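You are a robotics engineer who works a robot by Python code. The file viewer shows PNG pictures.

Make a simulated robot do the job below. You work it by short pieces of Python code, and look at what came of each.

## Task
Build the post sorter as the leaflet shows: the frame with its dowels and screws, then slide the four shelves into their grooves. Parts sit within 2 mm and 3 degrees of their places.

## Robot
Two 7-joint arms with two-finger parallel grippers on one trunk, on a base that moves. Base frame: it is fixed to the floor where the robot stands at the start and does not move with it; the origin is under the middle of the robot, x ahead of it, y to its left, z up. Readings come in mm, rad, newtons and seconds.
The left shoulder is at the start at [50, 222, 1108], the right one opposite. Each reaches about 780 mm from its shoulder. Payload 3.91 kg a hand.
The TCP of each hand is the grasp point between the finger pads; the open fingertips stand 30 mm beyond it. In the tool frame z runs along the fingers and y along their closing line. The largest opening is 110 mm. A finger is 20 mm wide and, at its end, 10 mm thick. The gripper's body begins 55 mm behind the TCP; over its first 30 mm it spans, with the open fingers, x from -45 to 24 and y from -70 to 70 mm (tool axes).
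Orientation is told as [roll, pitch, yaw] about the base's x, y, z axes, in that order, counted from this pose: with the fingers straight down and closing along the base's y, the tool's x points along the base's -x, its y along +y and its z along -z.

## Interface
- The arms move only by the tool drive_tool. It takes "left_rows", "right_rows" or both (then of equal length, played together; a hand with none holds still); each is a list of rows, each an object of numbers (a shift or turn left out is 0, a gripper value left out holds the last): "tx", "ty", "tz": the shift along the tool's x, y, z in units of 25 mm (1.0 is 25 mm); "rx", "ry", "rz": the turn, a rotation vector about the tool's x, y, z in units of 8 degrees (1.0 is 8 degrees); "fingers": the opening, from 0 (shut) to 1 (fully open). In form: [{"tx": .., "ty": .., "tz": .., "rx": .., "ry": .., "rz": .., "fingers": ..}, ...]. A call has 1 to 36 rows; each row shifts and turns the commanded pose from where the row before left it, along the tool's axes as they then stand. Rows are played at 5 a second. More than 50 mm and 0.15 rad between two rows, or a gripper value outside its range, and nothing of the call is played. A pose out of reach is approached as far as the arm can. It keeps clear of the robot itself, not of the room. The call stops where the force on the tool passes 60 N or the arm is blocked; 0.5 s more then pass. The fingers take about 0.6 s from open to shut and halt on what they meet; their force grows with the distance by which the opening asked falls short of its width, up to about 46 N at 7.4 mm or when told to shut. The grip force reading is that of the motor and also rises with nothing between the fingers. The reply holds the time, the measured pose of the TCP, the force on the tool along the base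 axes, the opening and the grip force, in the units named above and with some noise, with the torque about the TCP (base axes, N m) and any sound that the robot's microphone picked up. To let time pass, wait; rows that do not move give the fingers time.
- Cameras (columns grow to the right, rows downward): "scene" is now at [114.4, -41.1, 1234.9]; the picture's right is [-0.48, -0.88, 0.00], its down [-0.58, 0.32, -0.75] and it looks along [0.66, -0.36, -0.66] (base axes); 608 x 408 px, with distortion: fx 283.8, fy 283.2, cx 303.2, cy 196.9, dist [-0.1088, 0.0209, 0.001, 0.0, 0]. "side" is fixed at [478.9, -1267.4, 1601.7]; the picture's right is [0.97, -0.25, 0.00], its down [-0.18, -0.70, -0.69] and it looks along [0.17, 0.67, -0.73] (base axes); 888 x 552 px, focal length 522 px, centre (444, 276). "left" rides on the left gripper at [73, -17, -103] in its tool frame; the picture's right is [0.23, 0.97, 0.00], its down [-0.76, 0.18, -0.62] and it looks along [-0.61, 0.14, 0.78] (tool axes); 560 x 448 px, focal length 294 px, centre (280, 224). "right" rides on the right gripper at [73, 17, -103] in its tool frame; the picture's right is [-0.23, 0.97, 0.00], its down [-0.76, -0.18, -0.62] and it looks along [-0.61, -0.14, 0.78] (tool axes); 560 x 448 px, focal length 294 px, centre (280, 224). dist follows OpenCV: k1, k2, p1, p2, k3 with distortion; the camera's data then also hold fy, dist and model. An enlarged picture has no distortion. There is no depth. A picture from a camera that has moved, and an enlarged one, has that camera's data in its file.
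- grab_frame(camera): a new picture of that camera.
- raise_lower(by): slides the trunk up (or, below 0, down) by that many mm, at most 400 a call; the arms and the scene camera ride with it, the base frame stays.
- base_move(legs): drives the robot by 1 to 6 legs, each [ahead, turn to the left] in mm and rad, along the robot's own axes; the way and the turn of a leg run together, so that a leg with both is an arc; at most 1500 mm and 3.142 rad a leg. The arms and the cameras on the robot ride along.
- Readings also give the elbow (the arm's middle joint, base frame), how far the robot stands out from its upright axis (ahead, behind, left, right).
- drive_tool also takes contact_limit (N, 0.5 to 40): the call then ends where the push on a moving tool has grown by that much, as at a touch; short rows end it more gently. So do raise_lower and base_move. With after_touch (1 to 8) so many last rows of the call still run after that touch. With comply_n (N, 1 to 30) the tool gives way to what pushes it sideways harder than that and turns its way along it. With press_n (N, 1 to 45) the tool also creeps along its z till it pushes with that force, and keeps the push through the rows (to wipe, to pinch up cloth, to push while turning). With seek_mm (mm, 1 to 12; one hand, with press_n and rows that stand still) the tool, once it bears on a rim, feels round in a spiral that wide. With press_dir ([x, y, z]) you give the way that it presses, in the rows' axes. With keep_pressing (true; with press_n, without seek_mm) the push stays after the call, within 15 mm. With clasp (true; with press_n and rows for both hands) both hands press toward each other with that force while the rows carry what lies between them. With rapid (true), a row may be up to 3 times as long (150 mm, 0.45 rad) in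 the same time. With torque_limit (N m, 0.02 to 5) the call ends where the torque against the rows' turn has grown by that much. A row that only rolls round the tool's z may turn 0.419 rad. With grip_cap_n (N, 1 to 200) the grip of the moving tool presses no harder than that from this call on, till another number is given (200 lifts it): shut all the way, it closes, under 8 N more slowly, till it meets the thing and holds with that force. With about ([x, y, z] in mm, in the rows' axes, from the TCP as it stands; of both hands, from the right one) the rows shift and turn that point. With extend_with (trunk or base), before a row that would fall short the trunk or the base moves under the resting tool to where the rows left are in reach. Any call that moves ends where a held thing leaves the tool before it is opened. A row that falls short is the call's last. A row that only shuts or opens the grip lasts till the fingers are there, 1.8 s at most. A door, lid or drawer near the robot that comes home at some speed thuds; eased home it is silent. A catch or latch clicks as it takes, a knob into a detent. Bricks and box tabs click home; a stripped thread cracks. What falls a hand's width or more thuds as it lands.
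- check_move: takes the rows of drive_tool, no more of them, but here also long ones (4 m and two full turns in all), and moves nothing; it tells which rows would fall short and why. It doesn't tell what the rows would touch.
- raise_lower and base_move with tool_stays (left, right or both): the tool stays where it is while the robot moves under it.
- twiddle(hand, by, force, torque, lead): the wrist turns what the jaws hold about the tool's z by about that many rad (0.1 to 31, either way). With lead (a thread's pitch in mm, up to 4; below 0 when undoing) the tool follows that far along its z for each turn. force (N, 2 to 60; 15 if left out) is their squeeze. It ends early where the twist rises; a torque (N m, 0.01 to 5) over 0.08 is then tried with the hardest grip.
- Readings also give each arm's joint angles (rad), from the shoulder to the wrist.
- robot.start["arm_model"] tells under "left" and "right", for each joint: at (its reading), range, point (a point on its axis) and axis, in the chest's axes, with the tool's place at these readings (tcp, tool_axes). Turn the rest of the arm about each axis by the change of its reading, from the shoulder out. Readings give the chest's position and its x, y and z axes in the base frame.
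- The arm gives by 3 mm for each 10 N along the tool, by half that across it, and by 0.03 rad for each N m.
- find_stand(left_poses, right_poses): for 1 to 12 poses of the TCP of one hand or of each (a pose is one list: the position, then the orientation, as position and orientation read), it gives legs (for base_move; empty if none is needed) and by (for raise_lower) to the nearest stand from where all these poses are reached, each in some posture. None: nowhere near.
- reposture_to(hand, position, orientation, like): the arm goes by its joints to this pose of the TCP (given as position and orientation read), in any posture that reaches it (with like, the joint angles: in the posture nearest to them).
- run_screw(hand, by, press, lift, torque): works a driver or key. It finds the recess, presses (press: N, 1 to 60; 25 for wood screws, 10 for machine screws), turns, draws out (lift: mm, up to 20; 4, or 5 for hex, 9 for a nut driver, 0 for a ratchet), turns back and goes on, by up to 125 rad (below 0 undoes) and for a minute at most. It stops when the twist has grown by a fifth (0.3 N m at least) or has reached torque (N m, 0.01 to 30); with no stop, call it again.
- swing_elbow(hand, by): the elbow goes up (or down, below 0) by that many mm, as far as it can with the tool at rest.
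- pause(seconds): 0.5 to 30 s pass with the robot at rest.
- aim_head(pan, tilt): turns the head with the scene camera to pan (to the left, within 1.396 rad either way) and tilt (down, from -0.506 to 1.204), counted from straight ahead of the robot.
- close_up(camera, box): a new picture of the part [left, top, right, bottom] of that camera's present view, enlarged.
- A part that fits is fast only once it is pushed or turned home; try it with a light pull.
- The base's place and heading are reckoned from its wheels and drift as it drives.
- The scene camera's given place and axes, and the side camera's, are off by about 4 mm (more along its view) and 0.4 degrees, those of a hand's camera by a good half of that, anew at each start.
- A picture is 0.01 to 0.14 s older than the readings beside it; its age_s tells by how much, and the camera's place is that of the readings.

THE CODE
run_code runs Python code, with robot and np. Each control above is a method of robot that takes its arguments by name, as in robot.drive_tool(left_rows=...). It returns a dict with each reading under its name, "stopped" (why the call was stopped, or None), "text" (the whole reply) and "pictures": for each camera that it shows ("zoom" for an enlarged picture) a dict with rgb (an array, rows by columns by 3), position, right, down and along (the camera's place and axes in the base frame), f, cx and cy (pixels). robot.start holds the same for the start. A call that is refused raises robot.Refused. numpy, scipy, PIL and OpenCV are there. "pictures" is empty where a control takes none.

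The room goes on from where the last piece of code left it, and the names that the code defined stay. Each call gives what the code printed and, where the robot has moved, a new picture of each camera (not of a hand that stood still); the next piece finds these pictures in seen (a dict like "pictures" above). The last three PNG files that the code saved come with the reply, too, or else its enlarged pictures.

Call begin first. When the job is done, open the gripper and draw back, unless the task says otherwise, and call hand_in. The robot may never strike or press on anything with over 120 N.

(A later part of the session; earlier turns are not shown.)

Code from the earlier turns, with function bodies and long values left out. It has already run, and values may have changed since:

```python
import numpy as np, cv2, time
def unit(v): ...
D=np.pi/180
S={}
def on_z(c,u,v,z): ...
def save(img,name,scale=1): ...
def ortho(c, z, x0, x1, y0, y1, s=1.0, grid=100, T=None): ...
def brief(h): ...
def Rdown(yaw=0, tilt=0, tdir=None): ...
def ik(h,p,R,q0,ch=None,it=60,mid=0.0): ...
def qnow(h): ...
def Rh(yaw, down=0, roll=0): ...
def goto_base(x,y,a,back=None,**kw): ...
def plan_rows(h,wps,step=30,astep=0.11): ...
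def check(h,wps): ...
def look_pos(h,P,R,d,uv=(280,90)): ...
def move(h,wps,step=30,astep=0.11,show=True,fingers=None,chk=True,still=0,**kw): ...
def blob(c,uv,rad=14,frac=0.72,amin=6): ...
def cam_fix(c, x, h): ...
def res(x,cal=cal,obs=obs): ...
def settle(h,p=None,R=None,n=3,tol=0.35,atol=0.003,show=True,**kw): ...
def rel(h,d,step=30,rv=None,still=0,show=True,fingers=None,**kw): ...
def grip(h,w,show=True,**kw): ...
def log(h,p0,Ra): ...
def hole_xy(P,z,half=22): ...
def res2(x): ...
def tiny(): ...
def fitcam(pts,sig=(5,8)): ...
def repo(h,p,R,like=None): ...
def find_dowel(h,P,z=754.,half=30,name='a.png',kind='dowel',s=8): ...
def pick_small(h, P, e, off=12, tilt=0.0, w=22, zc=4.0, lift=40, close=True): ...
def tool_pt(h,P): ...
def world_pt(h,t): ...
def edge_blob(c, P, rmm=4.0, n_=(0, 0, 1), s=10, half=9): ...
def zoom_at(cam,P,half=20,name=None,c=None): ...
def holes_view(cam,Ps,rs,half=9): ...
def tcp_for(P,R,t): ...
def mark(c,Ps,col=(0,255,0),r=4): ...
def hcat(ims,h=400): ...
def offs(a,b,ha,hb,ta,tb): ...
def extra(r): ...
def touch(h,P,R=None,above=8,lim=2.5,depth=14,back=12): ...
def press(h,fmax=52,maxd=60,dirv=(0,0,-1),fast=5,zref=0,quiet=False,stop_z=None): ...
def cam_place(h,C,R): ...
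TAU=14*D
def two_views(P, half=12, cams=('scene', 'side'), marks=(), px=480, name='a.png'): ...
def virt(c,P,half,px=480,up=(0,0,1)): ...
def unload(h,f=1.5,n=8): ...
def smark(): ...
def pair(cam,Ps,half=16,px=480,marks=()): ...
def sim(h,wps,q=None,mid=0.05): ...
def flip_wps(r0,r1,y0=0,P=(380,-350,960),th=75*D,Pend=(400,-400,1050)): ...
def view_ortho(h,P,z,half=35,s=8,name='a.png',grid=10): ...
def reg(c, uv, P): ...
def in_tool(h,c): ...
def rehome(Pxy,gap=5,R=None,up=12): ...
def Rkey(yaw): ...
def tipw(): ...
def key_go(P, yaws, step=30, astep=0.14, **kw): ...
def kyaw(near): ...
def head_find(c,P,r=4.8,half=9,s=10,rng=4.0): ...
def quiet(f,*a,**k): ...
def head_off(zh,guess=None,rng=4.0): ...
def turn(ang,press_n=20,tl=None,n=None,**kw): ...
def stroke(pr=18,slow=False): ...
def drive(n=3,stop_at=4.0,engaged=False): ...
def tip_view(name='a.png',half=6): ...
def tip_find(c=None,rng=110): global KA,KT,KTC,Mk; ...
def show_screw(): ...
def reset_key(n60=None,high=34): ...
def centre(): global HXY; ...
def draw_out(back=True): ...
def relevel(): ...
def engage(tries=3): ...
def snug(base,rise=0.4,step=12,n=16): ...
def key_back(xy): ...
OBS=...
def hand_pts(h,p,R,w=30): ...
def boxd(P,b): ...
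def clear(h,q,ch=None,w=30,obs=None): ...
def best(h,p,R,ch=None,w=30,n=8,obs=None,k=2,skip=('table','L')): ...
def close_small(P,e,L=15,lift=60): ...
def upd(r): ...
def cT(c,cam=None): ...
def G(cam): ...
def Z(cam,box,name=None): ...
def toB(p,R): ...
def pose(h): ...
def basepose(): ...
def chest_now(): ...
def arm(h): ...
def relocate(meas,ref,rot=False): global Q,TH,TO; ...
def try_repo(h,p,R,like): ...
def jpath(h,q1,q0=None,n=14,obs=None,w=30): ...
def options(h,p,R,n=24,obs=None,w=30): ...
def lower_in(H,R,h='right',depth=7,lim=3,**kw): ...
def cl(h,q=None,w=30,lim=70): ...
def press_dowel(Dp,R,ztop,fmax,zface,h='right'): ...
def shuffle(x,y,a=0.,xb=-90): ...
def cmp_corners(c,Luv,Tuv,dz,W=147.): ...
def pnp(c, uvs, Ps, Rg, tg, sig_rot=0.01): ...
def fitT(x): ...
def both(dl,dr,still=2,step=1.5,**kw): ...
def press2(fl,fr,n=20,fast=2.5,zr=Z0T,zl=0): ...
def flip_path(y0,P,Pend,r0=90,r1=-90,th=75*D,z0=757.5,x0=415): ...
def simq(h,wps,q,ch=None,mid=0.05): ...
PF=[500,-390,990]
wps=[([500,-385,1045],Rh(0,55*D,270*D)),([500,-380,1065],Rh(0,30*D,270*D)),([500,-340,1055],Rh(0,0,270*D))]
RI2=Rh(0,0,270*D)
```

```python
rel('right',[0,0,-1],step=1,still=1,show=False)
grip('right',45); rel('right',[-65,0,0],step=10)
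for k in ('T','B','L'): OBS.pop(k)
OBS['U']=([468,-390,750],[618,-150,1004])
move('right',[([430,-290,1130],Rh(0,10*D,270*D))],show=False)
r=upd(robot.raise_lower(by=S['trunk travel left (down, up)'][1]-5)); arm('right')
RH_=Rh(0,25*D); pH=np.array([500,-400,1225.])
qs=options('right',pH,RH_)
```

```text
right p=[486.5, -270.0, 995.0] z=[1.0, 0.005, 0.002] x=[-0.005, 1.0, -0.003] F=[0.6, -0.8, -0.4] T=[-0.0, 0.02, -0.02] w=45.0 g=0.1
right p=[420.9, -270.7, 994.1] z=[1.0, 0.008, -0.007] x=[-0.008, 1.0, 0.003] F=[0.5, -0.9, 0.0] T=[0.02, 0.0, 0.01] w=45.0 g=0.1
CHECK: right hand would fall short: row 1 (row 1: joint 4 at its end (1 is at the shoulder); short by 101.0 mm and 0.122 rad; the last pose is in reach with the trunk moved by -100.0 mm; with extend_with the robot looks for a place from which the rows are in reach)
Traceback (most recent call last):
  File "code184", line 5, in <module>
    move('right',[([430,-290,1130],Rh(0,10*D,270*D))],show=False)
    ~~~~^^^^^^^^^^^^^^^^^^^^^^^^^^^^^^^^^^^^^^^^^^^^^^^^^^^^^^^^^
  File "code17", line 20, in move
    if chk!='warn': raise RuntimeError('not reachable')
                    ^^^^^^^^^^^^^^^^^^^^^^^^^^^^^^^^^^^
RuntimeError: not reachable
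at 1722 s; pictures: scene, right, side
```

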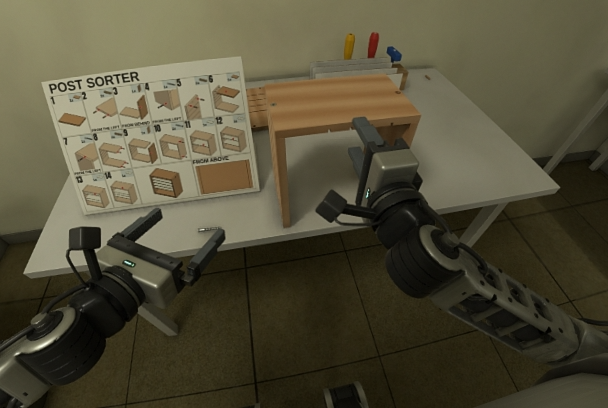

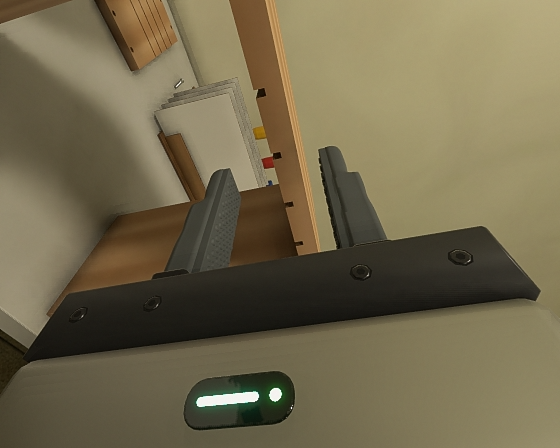

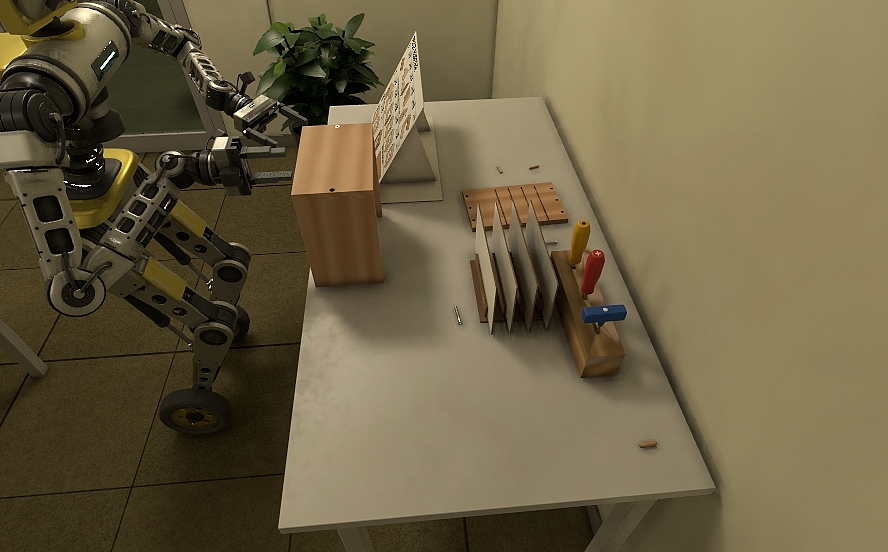

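```python
r=upd(robot.raise_lower(by=S['trunk travel left (down, up)'][1]-5)); arm('right'); print(brief('right'))
move('right',[([470,-300,1120],Rh(0,10*D,230*D)),([530,-400,1200],Rh(0,25*D,150*D))]); arm('right')
RH_=Rh(0,25*D); pH=np.array([520,-420,1225.])
qs=options('right',pH,RH_)
```

```text
right q [ 0.05  0.64 -0.68  2.42 -0.76 -1.05  2.68] elbow [  77. -496.  989.]
right p=[420.4, -271.6, 1083.2] z=[1.0, 0.008, -0.007] x=[-0.008, 1.0, 0.001] F=[-1.0, -0.4, 0.4] T=[0.02, -0.01, 0.03] w=45.0 g=0.1
right p=[529.4, -400.6, 1200.6] z=[0.906, -0.001, -0.423] x=[-0.367, -0.5, -0.785] F=[-0.4, -0.5, -0.3] T=[-0.02, -0.0, -0.01] w=45.0 g=0.1
right q [ 1.11  1.18 -0.88  2.13  0.68 -1.15  0.42] elbow [ 169. -599. 1194.]
[-0.51, 1.97, 0.6, 2.13, -2.33, 0.77, 1.31] 0.38 [ 126. -601. 1339.] ({}, 123, 0)
[-0.39, 2.07, 0.42, 2.13, 0.78, -0.69, -1.71] 0.38 [ 123. -589. 1367.] ({}, 125, -13)
[1.56, 1.31, -1.31, 2.13, -2.33, 1.04, 0.99] 0.38 [ 144. -614. 1241.] ({}, 199, 0)
[1.71, 1.32, -1.48, 2.13, 0.82, -1.01, -2.12] 0.38 [ 141. -615. 1252.] ({}, 7, 0)
[0.88, -0.23, 0.49, 2.13, -0.08, -1.8, 2.59] 0.17 [ 286. -273. 1065.] ({}, 156, 0)
[2.61, -0.38, 2.51, 2.13, -0.82, -0.86, 1.06] 0.02 [ 205. -230. 1470.] ({}, 648, 0)
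at 1728 s; pictures: scene, right, left, side
```

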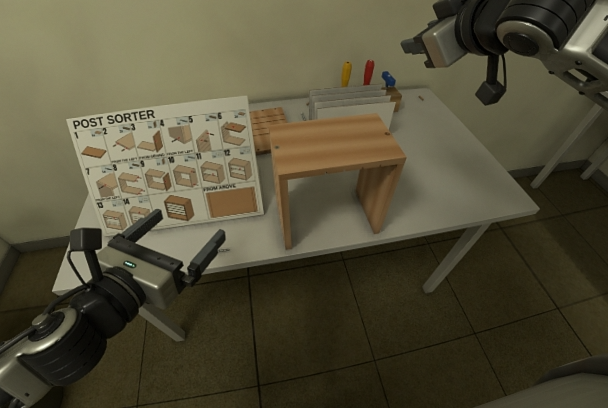

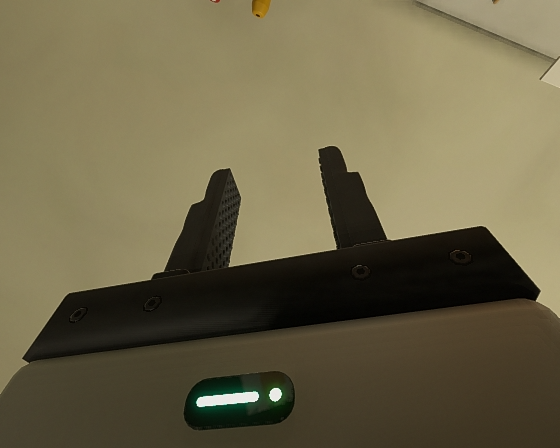

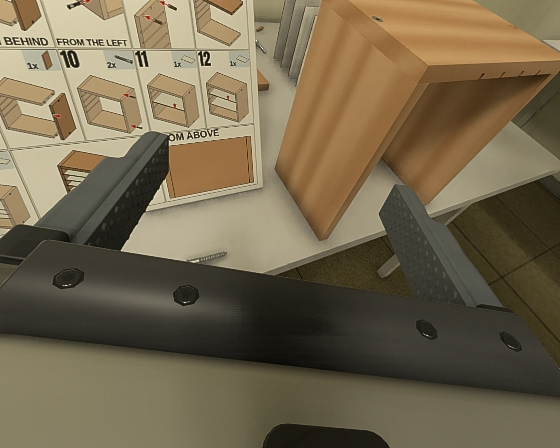

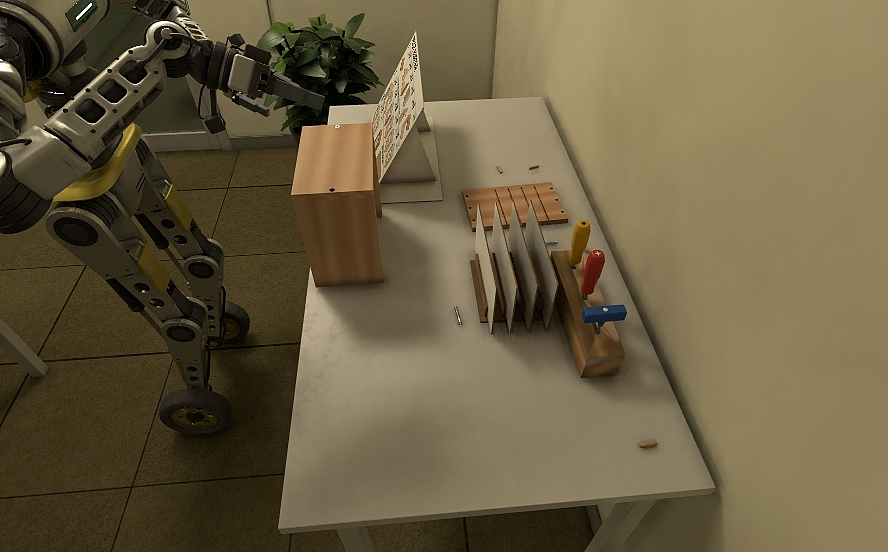

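```python
try_repo('right',pH,RH_,[-0.51,1.97,0.6,2.13,-2.33,0.77,1.31]); arm('right')
def to_side():
    r=goto_base(45,-68,119*D,back=False)
    if r['stopped']: return
    a=basepose()[2]
    if abs(a-119*D)>0.02: r=upd(robot.base_move(legs=[[0,float(119*D-a)]]))
    print(np.round(basepose(),3))
    r=upd(robot.base_move(legs=[[-220,-0.1],[-300,-0.4]])); print(r['stopped'],np.round(basepose(),3),extra(r))
to_side()
r=upd(robot.aim_head(pan=-0.9,tilt=0.8))
```

```text
right p=[520.0, -420.0, 1225.8] z=[0.908, 0.001, -0.418] x=[0.418, -0.002, 0.908] F=[0.1, -0.3, 0.6] T=[-0.01, 0.02, -0.02] w=45.0 g=0.1 [-0.5   1.97  0.59  2.13 -2.33  0.77  1.31]
right q [-0.5   1.97  0.59  2.13 -2.33  0.77  1.31] elbow [ 124. -600. 1338.]
legs [[0.0, 0.724], [62.831, 0.0], [0.0, 1.351]]
stopped None base [ 50.18 -69.38   2.08]
[ 50.18 -69.38   2.08]
None [ 203.84 -557.79    1.58] []
at 1744 s; pictures: scene, right, left, side
```

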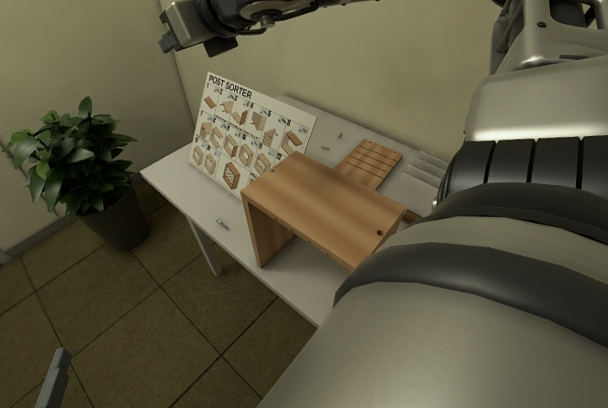

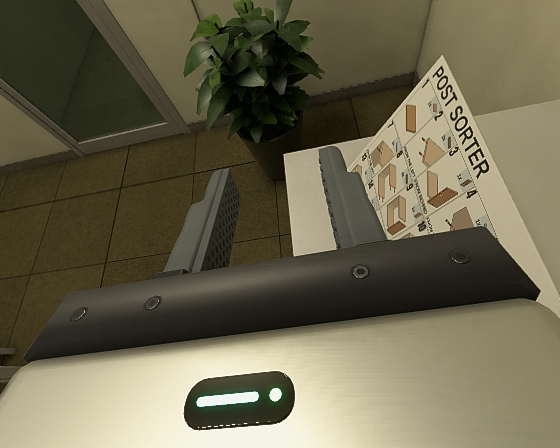

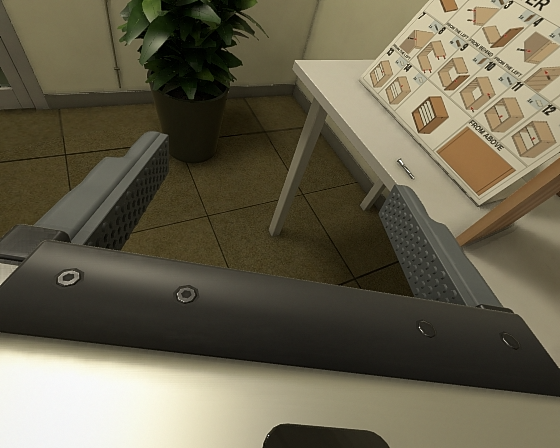

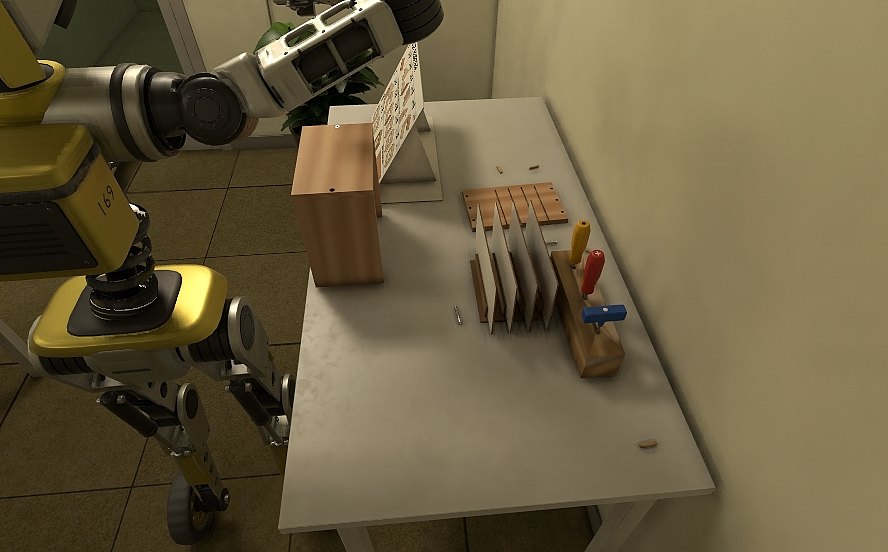

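```python
r=upd(robot.base_move(legs=[[-205,0],[0,-0.095]])); print(r['stopped'],np.round(basepose(),3),extra(r))
r=upd(robot.aim_head(pan=-0.7,tilt=0.8))
wps=[([720,-380,1170],Rh(50*D,35*D)),([790,-520,1090],Rdown(-10*D,20*D)),([780,-600,1000],Rdown(-100*D,0)),([740,-600,950],Rdown(-200*D,0))]
print(check('right',wps)['text']); q=sim('right',wps); print(cl('right',q))
cs=G('scene'); save(ortho(cs,750,400,1150,-700,100,1.0,50),'a.png')
```

```text
None [ 206.62 -762.53    1.48] []
every row is in reach
[ 720 -380 1170] [-0.3   1.41  0.56  2.2  -2.41  1.44  1.1 ] 0.0 elbow [ 729. -753. 1194.]
[ 790 -520 1090] [-0.83  1.35  1.07  1.92 -2.    1.9  -1.44] 0.0 elbow [ 724. -788. 1194.]
[ 780 -600 1000] [-0.87  0.98  1.09  1.9  -1.89  1.8  -0.12] 0.0 elbow [ 680. -864. 1130.]
[ 740 -600  950] [-0.82  0.88  0.91  2.01 -2.    1.72  1.7 ] 0.0 elbow [ 661. -875. 1105.]
{}
at 1748 s; pictures: scene, right, left, side, a.png
```

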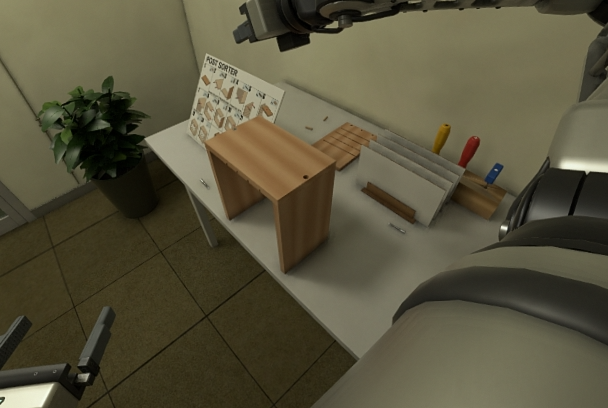

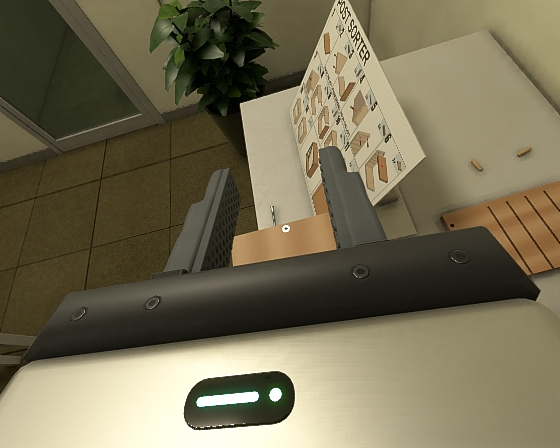

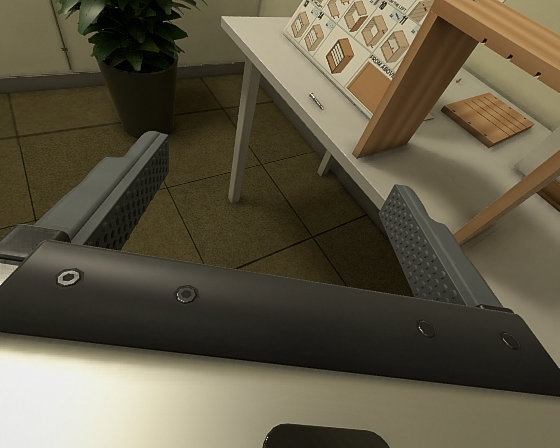

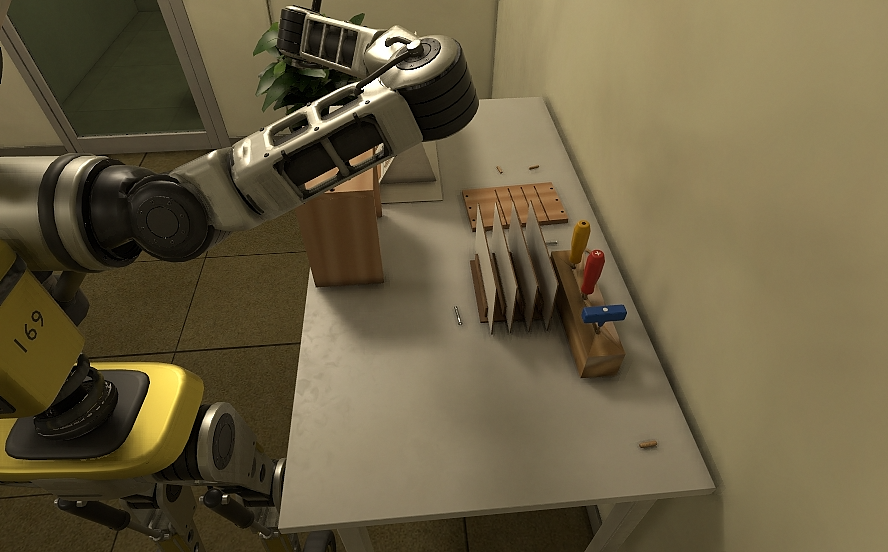

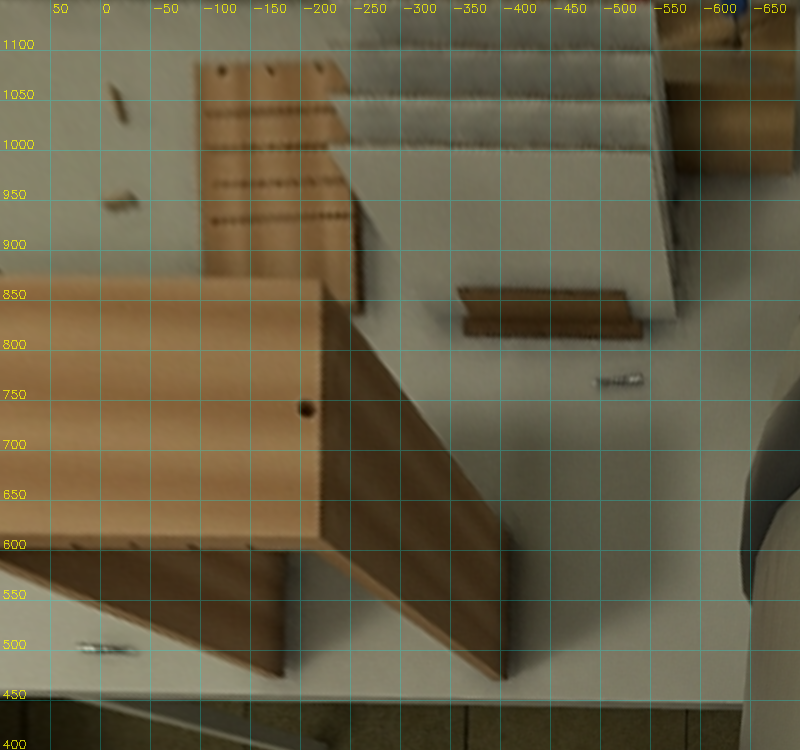

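```python
relocate([[769,-519],[501,-4]],[[765,-505],[492,12]],rot=0.8*D)
move('right',wps,step=40,astep=0.14,show=False); arm('right')
r=upd(robot.raise_lower(by=-60))
Rs3=Rdown(-270*D,0); pl=look_pos('right',[765,-505,754],Rs3,250,uv=(300,95)); pl[0]=min(pl[0],735); print(pl)
move('right',[([720,-580,890],Rdown(-235*D)),(pl,Rs3)],fingers=0.6); arm('right'); print(cl('right'))
c,im,p2w=view_ortho('right',[765,-505],754,half=40,s=8)
```

```text
angle 0.34
shift [-6.5 15. ] TO [-21.9  -1.2   0. ] base [ 207.18 -753.57    1.5 ]
right q [-0.76  0.77  0.94  2.03 -2.08  1.81  1.62] elbow [ 639. -864. 1078.]
[ 735.   -498.49  893.12]
right p=[736.7, -497.1, 891.5] z=[0.001, -0.003, -1.0] x=[-0.002, -1.0, 0.003] F=[0.7, 0.0, 0.6] T=[-0.03, -0.02, -0.04] w=65.7 g=0.0
right q [-0.33  0.98  0.53  1.83 -2.09  1.83  3.01] elbow [ 682. -773. 1021.]
{'rack': 51}
at 1762 s; pictures: scene, right, left, side, a.png
```

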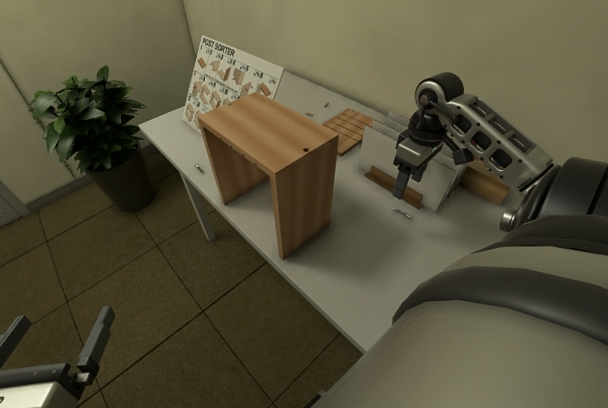

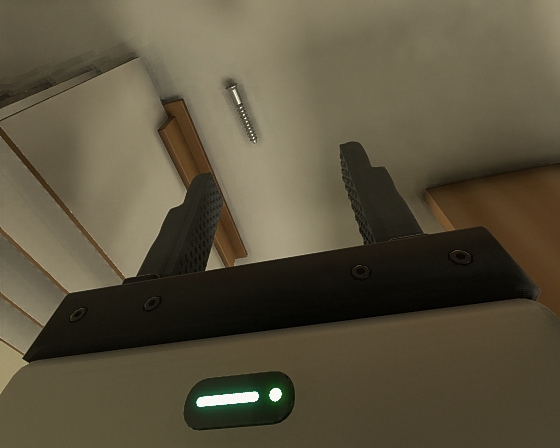

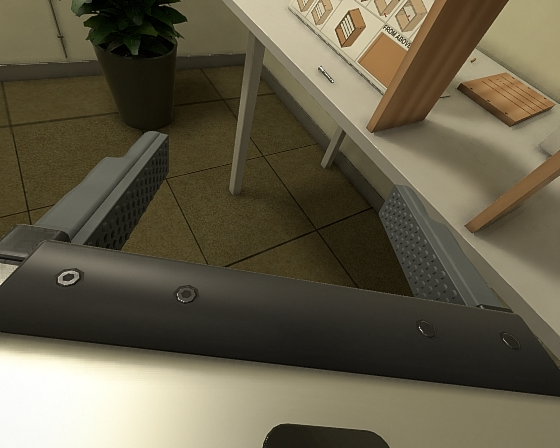

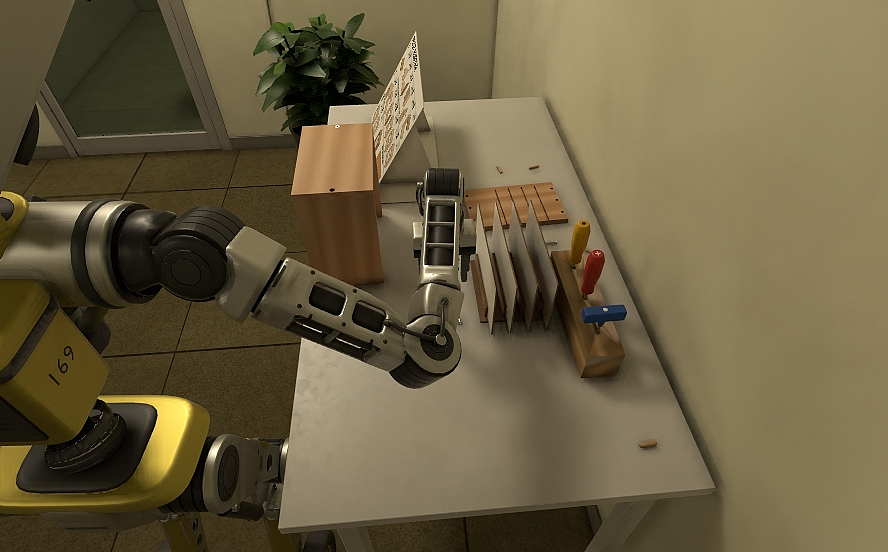

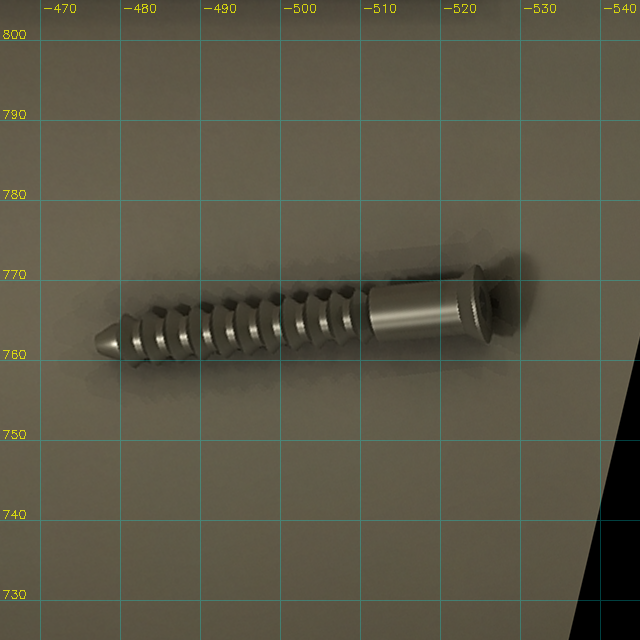

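```python
c=G('right'); print('shelf corners',on_z(c,139,57,753),on_z(c,2,120,897))
Hd,Tp=np.array([767,-525.3,754]),np.array([762.2,-477,754]); es=unit(Tp-Hd); Ps=(Hd+Tp)/2
side=np.array([-es[1],es[0],0]); Ps2=Ps+20*side; print(Ps2)
R=Rdown(np.arctan2(es[1],es[0]),TAU); tcp=np.array([Ps2[0],Ps2[1],750])-9*es-30*R[:,2]+[0,0,10*np.sin(TAU)]
q,err=ik('right',tcp,R,qnow('right')); print(err,q,cl('right',q,w=62))
print(check('right',[(tcp+[0,0,22],R),(tcp,R)])['text'])
```

```text
shelf corners [ 825.7  -558.91  753.  ] [ 814.78 -560.68  897.  ]
[ 744.7  -503.13  754.  ]
0.09721806460001903 [-0.54  0.74  0.57  1.74 -2.16  1.34  2.67] {'table': 0, 'rack': 5}
every row is in reach
at 1762 s; pictures: scene, side
```

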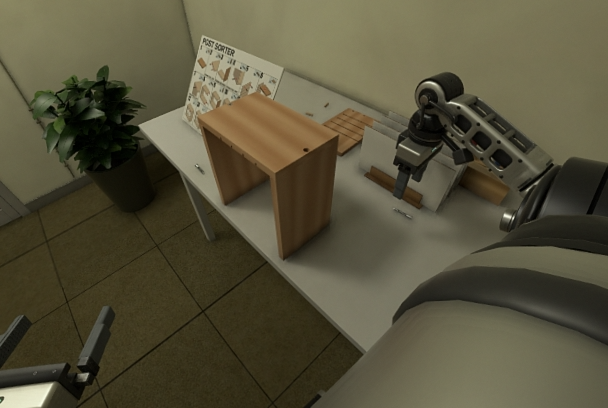

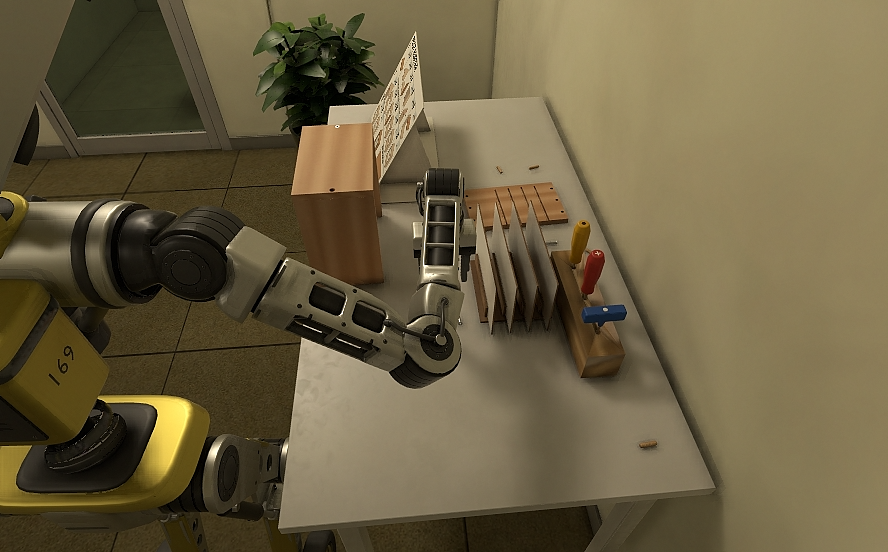

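```python
OBS['rack']=([812,-562,750],[962,-305,898])
Ps2=Ps+35*side
move('right',[([728,-510,880],Rs3)],fingers=90/110,show=False)
Rp=pick_small('right',Ps2,es,off=9,tilt=TAU,w=90); print(cl('right',w=90))
rel('right',[0,0,0.8],step=1,show=False)
r=upd(robot.drive_tool(right_rows=[dict(fingers=float(w/110)) for w in np.linspace(86,16,22)]+[dict(tx=0.)]*2)); print(brief('right'))
zoom_at('right',Ps2,35,name='a.png')
```

```text
settled 2 err [-0.15  0.82  1.23] 0.0036
STOP stopped in row 7 (right hand): the force on the tool changed by as much as was asked; the commanded pose now lies on the row's line, as far along as the tool got
right p=[731.7, -520.9, 781.9] z=[-0.023, 0.238, -0.971] x=[0.097, -0.966, -0.239] F=[-0.1, -0.3, -0.2] T=[0.03, -0.0, 0.03] w=90.0 g=0.2
{'table': -1, 'rack': 5}
right p=[731.0, -521.6, 782.7] z=[-0.017, 0.243, -0.97] x=[0.097, -0.965, -0.244] F=[-0.6, -0.0, -0.6] T=[-0.02, 0.01, 0.01] w=15.6 g=0.0
at 1774 s; pictures: scene, right, side, a.png
```

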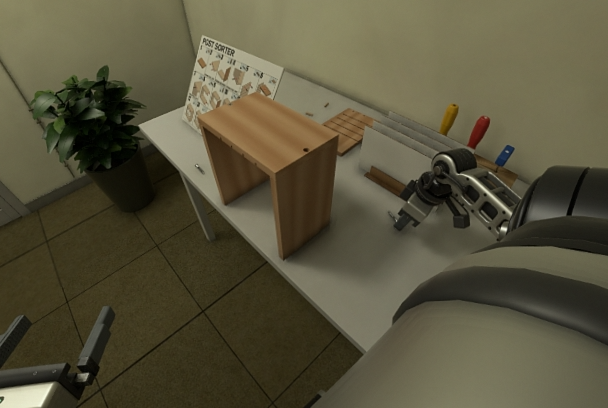

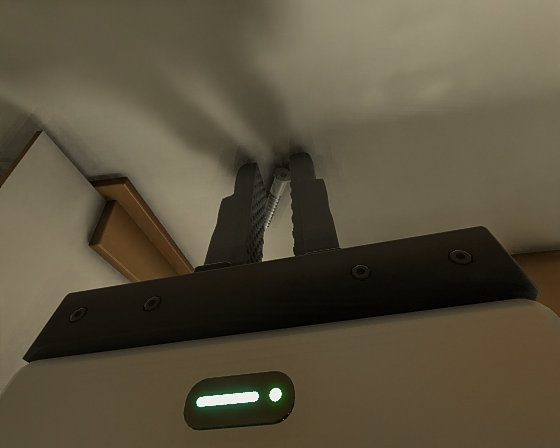

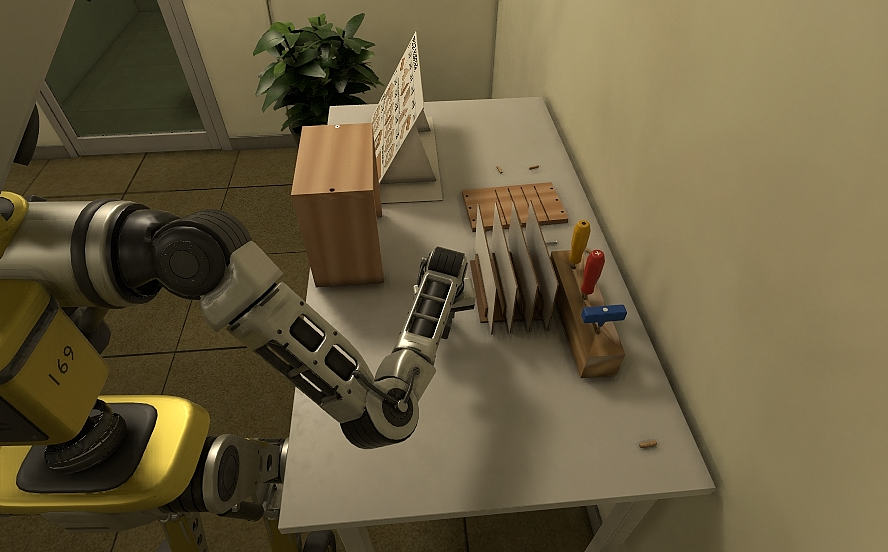

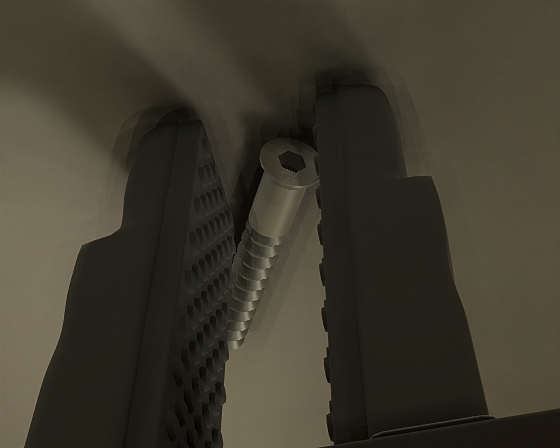

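```python
r=upd(robot.drive_tool(right_rows=[dict(fingers=float(w/110)) for w in np.linspace(12,8,5)]+[dict(tx=0.)]*3)); print(brief('right'))
r=upd(robot.drive_tool(right_rows=[dict(fingers=float(w/110)) for w in (12,16,22,22,22)]))
c,im,p2w=view_ortho('right',[730,-500],754,half=40,s=8)
```

```text
right p=[731.0, -521.5, 782.6] z=[-0.017, 0.243, -0.97] x=[0.097, -0.965, -0.244] F=[0.3, -0.7, -1.1] T=[-0.01, 0.03, 0.01] w=9.0 g=7.4
at 1777 s; pictures: scene, right, side, a.png
```

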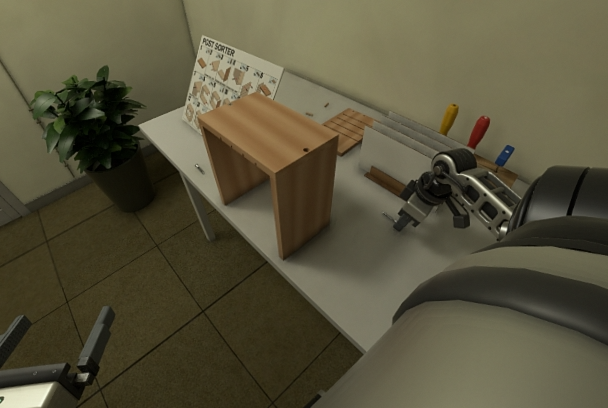

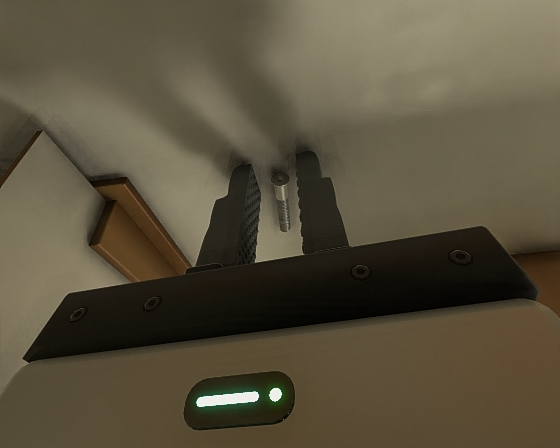

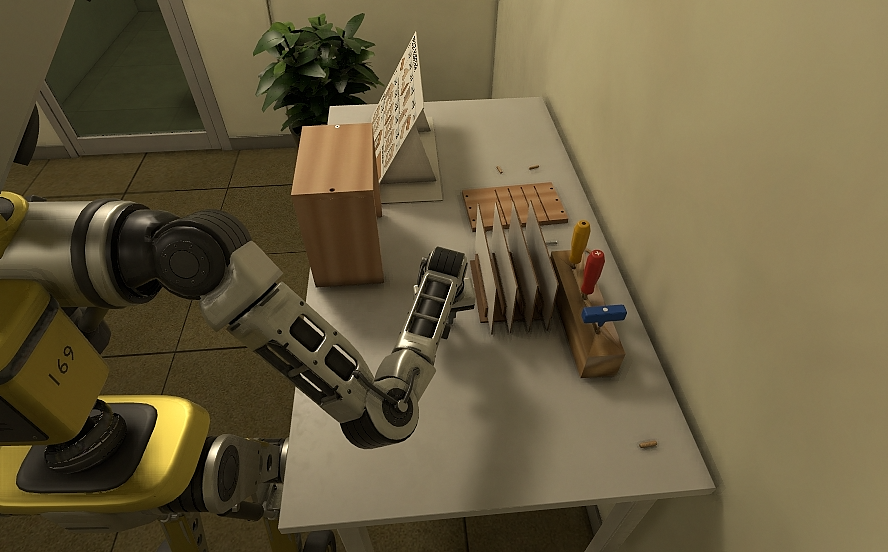

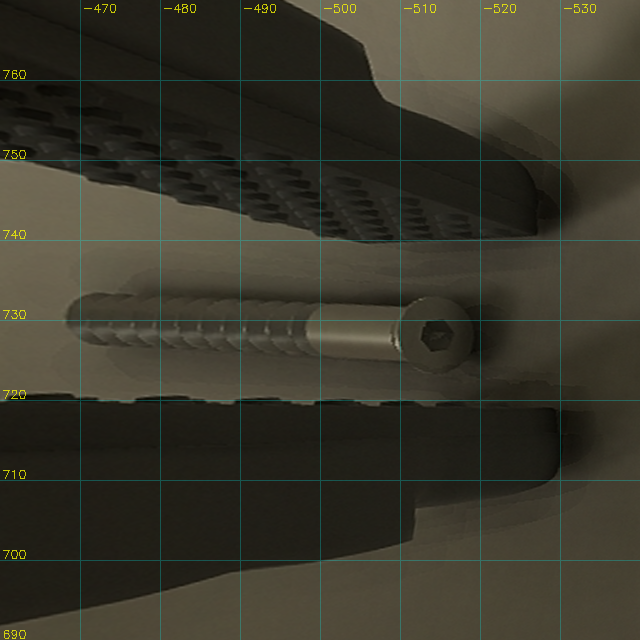

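```python
es=np.array([np.cos(89*D),np.sin(89*D),0]); Hd=np.array([728.2,-515.3,754.2]); Ps=Hd+25*es
rel('right',[0,0,8],step=4,show=False)
Rp=pick_small('right',Ps,es,off=10,tilt=TAU,w=22)
TIP,DV=close_small(Ps,unit(es+[0,0,-0.031]),L=25,lift=40)
```

```text
settled 2 err [ 2.22 -1.21  1.53] 0.0085
STOP stopped in row 9 (right hand): the force on the tool changed by as much as was asked; the commanded pose now lies on the row's line, as far along as the tool got
right p=[728.3, -506.6, 781.0] z=[0.007, 0.235, -0.972] x=[-0.02, -0.972, -0.235] F=[0.5, -0.1, 0.2] T=[0.03, 0.02, 0.0] w=21.6 g=0.0
right p=[727.1, -507.1, 781.8] z=[0.007, 0.235, -0.972] x=[-0.02, -0.972, -0.235] F=[0.6, 0.0, -0.6] T=[-0.02, -0.01, -0.02] w=5.5 g=46.1
right p=[727.8, -507.0, 821.4] z=[0.005, 0.235, -0.972] x=[-0.02, -0.972, -0.235] F=[0.1, 0.0, -0.1] T=[-0.01, -0.03, 0.01] w=5.5 g=46.5
centre [-9.5  0.  29.9] dir [-0.96  0.    0.27] tip [-33.6   0.   36.5]
at 1785 s; pictures: scene, right, side, a.png, b.png
```

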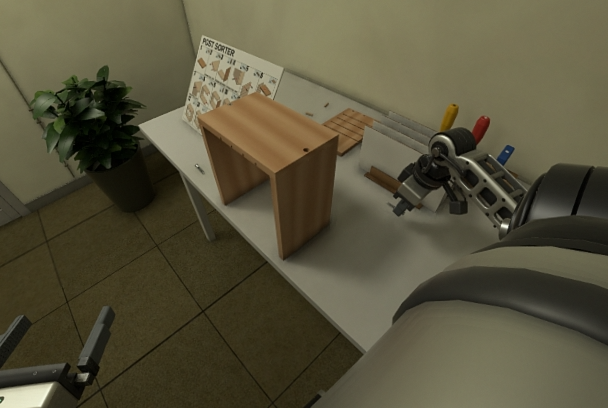

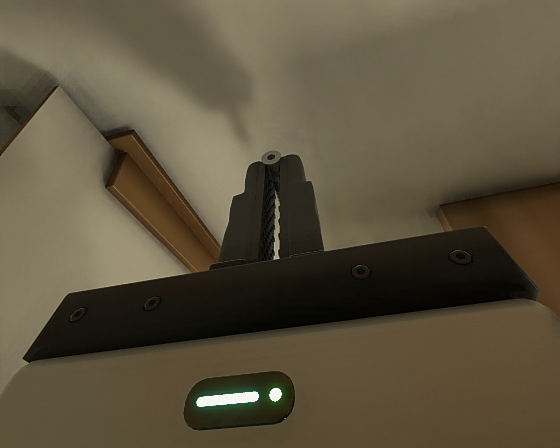

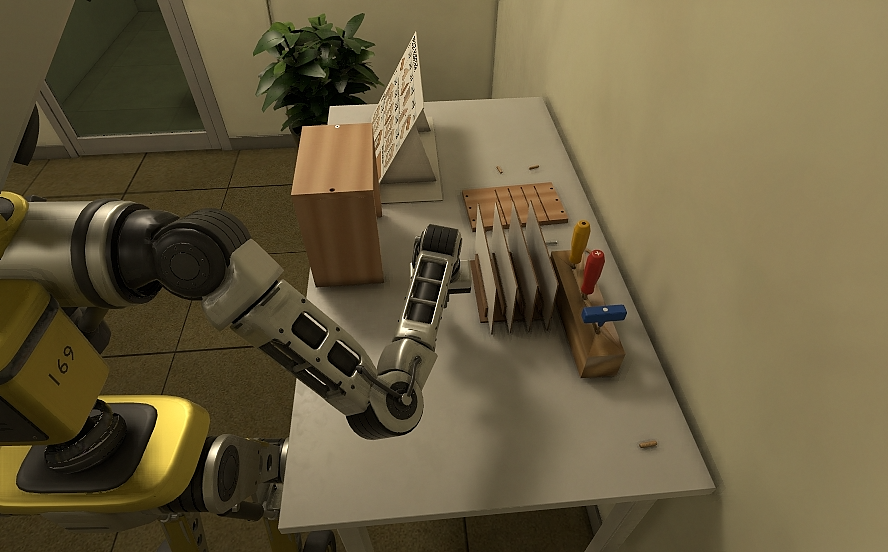

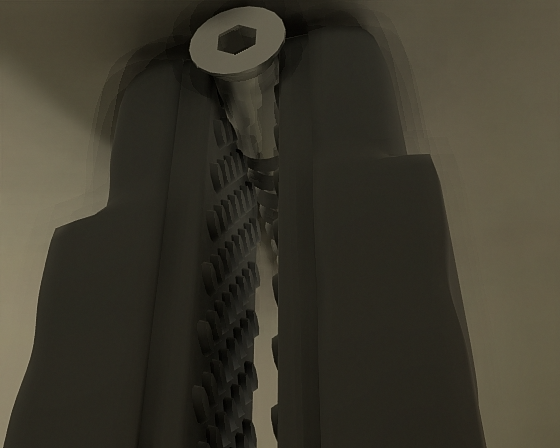

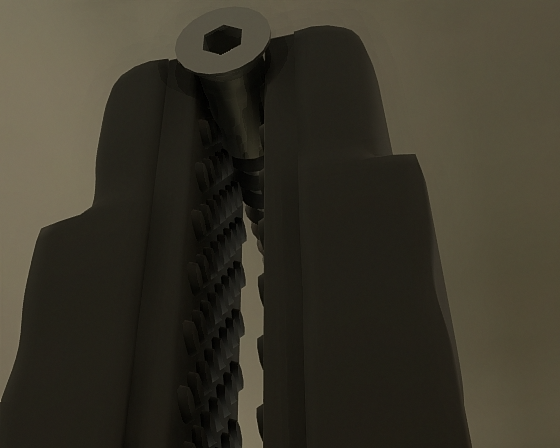

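```python
pit=np.arcsin(DV[2]); print(pit/D)
RI=Rh(135*D,pit); Hg=np.array([543,-380,1003.3])
pl=look_pos('right',Hg,RI,215,uv=(290,125)); pl[2]=max(pl[2],1075); print(pl)
wps=[([700,-520,900],Rdown(-260*D,5*D)),([720,-540,950],Rdown(-150*D)),([720,-520,990],Rdown(-45*D)),([690,-500,1060],Rh(135*D,50*D)),(pl,RI)]
print(check('right',wps+[(tcp_for(Hg+[0,0,-15],RI,TIP),RI)])['text']); q=sim('right',wps)
for w in wps:
    move('right',[w],show=False,astep=0.14); print(qnow('right'),cl('right'))
c,im,p2w=view_ortho('right',Hg,1003.3,half=30,s=8)
```

```text
15.35430846664434
[ 605.36 -453.72 1075.  ]
every row is in reach
[ 700 -520  900] [-0.44  0.82  0.68  2.06 -2.11  1.87  2.86] 0.0 elbow [ 656. -804.  993.]
[ 720 -540  950] [-0.84  1.1   0.98  2.05 -1.82  1.78  1.04] 0.0 elbow [ 700. -823. 1085.]
[ 720 -520  990] [-0.84  1.21  1.06  2.01 -1.71  1.83 -0.73] 0.0 elbow [ 714. -800. 1109.]
[ 690 -500 1060] [-0.72  1.03  1.23  1.92 -1.25  1.68 -0.86] 0.0 elbow [ 692. -825. 1066.]
[ 605. -454. 1075.] [-0.46  0.75  0.95  2.07 -1.07  1.33 -0.89] 0.0 elbow [ 642. -817.  983.]
[-0.48  0.86  0.69  2.06 -2.08  1.83  2.88] {'rack': 67}
[-0.76  1.07  0.92  2.03 -1.84  1.8   1.04] {}
[-0.83  1.21  1.05  2.   -1.72  1.84 -0.74] {}
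[-0.61  1.01  1.19  1.92 -1.28  1.74 -0.84] {}
[-0.41  0.72  0.94  2.06 -1.09  1.37 -0.88] {'U': 60}
at 1796 s; pictures: scene, right, side, a.png
```

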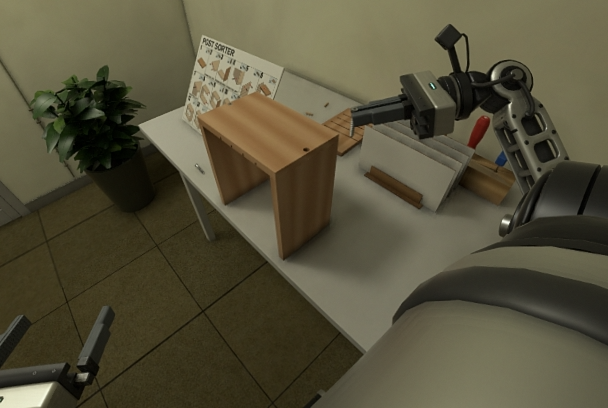

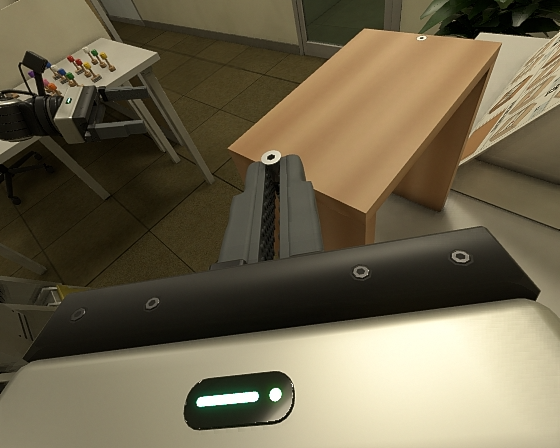

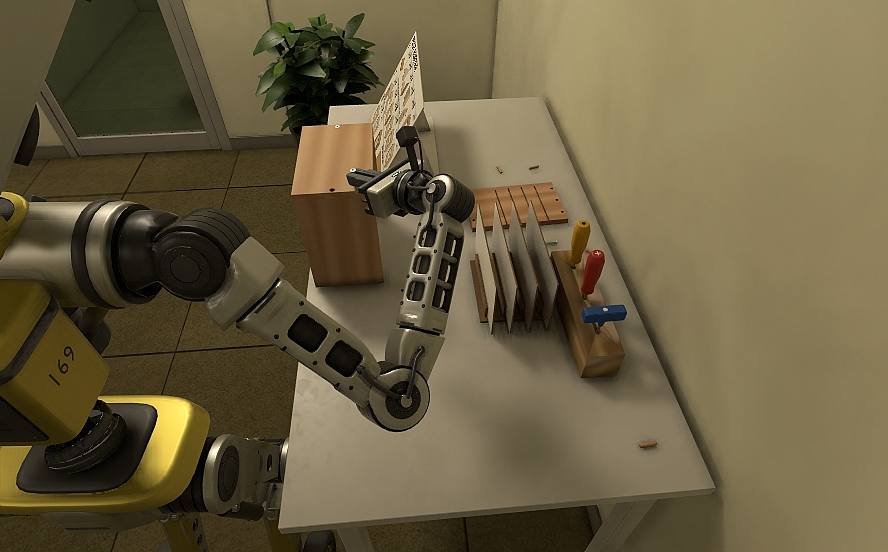

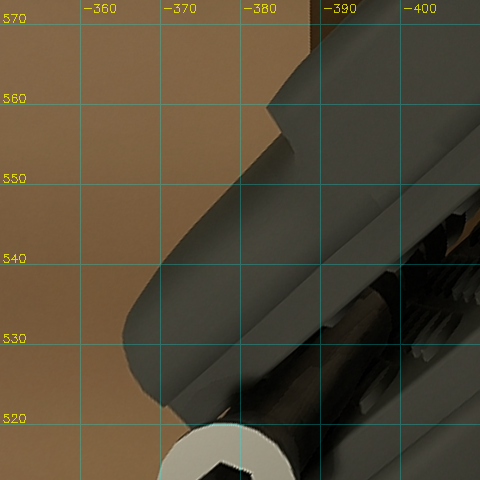

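```python
c=G('right'); a_,b_=on_z(c,228,148,1003.3),on_z(c,367,212,1003.3); print(a_,b_,np.linalg.norm(a_-b_))
Hs=(a_+b_)/2+[0,7.4,0]
move('right',[(tcp_for(Hs+[0,0,20],RI,TIP),RI)],step=15,show=False)
settle('right',tcp_for(Hs+[0,0,4],RI,TIP),RI,n=3,tol=0.8,atol=0.006); print(world_pt('right',TIP)-Hs)
vs=two_views(Hs+[0,0,12],half=28,cams=('scene','side'))
```

```text
[ 463.93 -388.56 1003.3 ] [ 611.41 -387.11 1003.3 ] 147.4840555803537
settled 2 err [1.48 1.39 0.98] 0.0073
[-1.31 -1.08  3.09]
at 1799 s; pictures: scene, right, side, a.png
```

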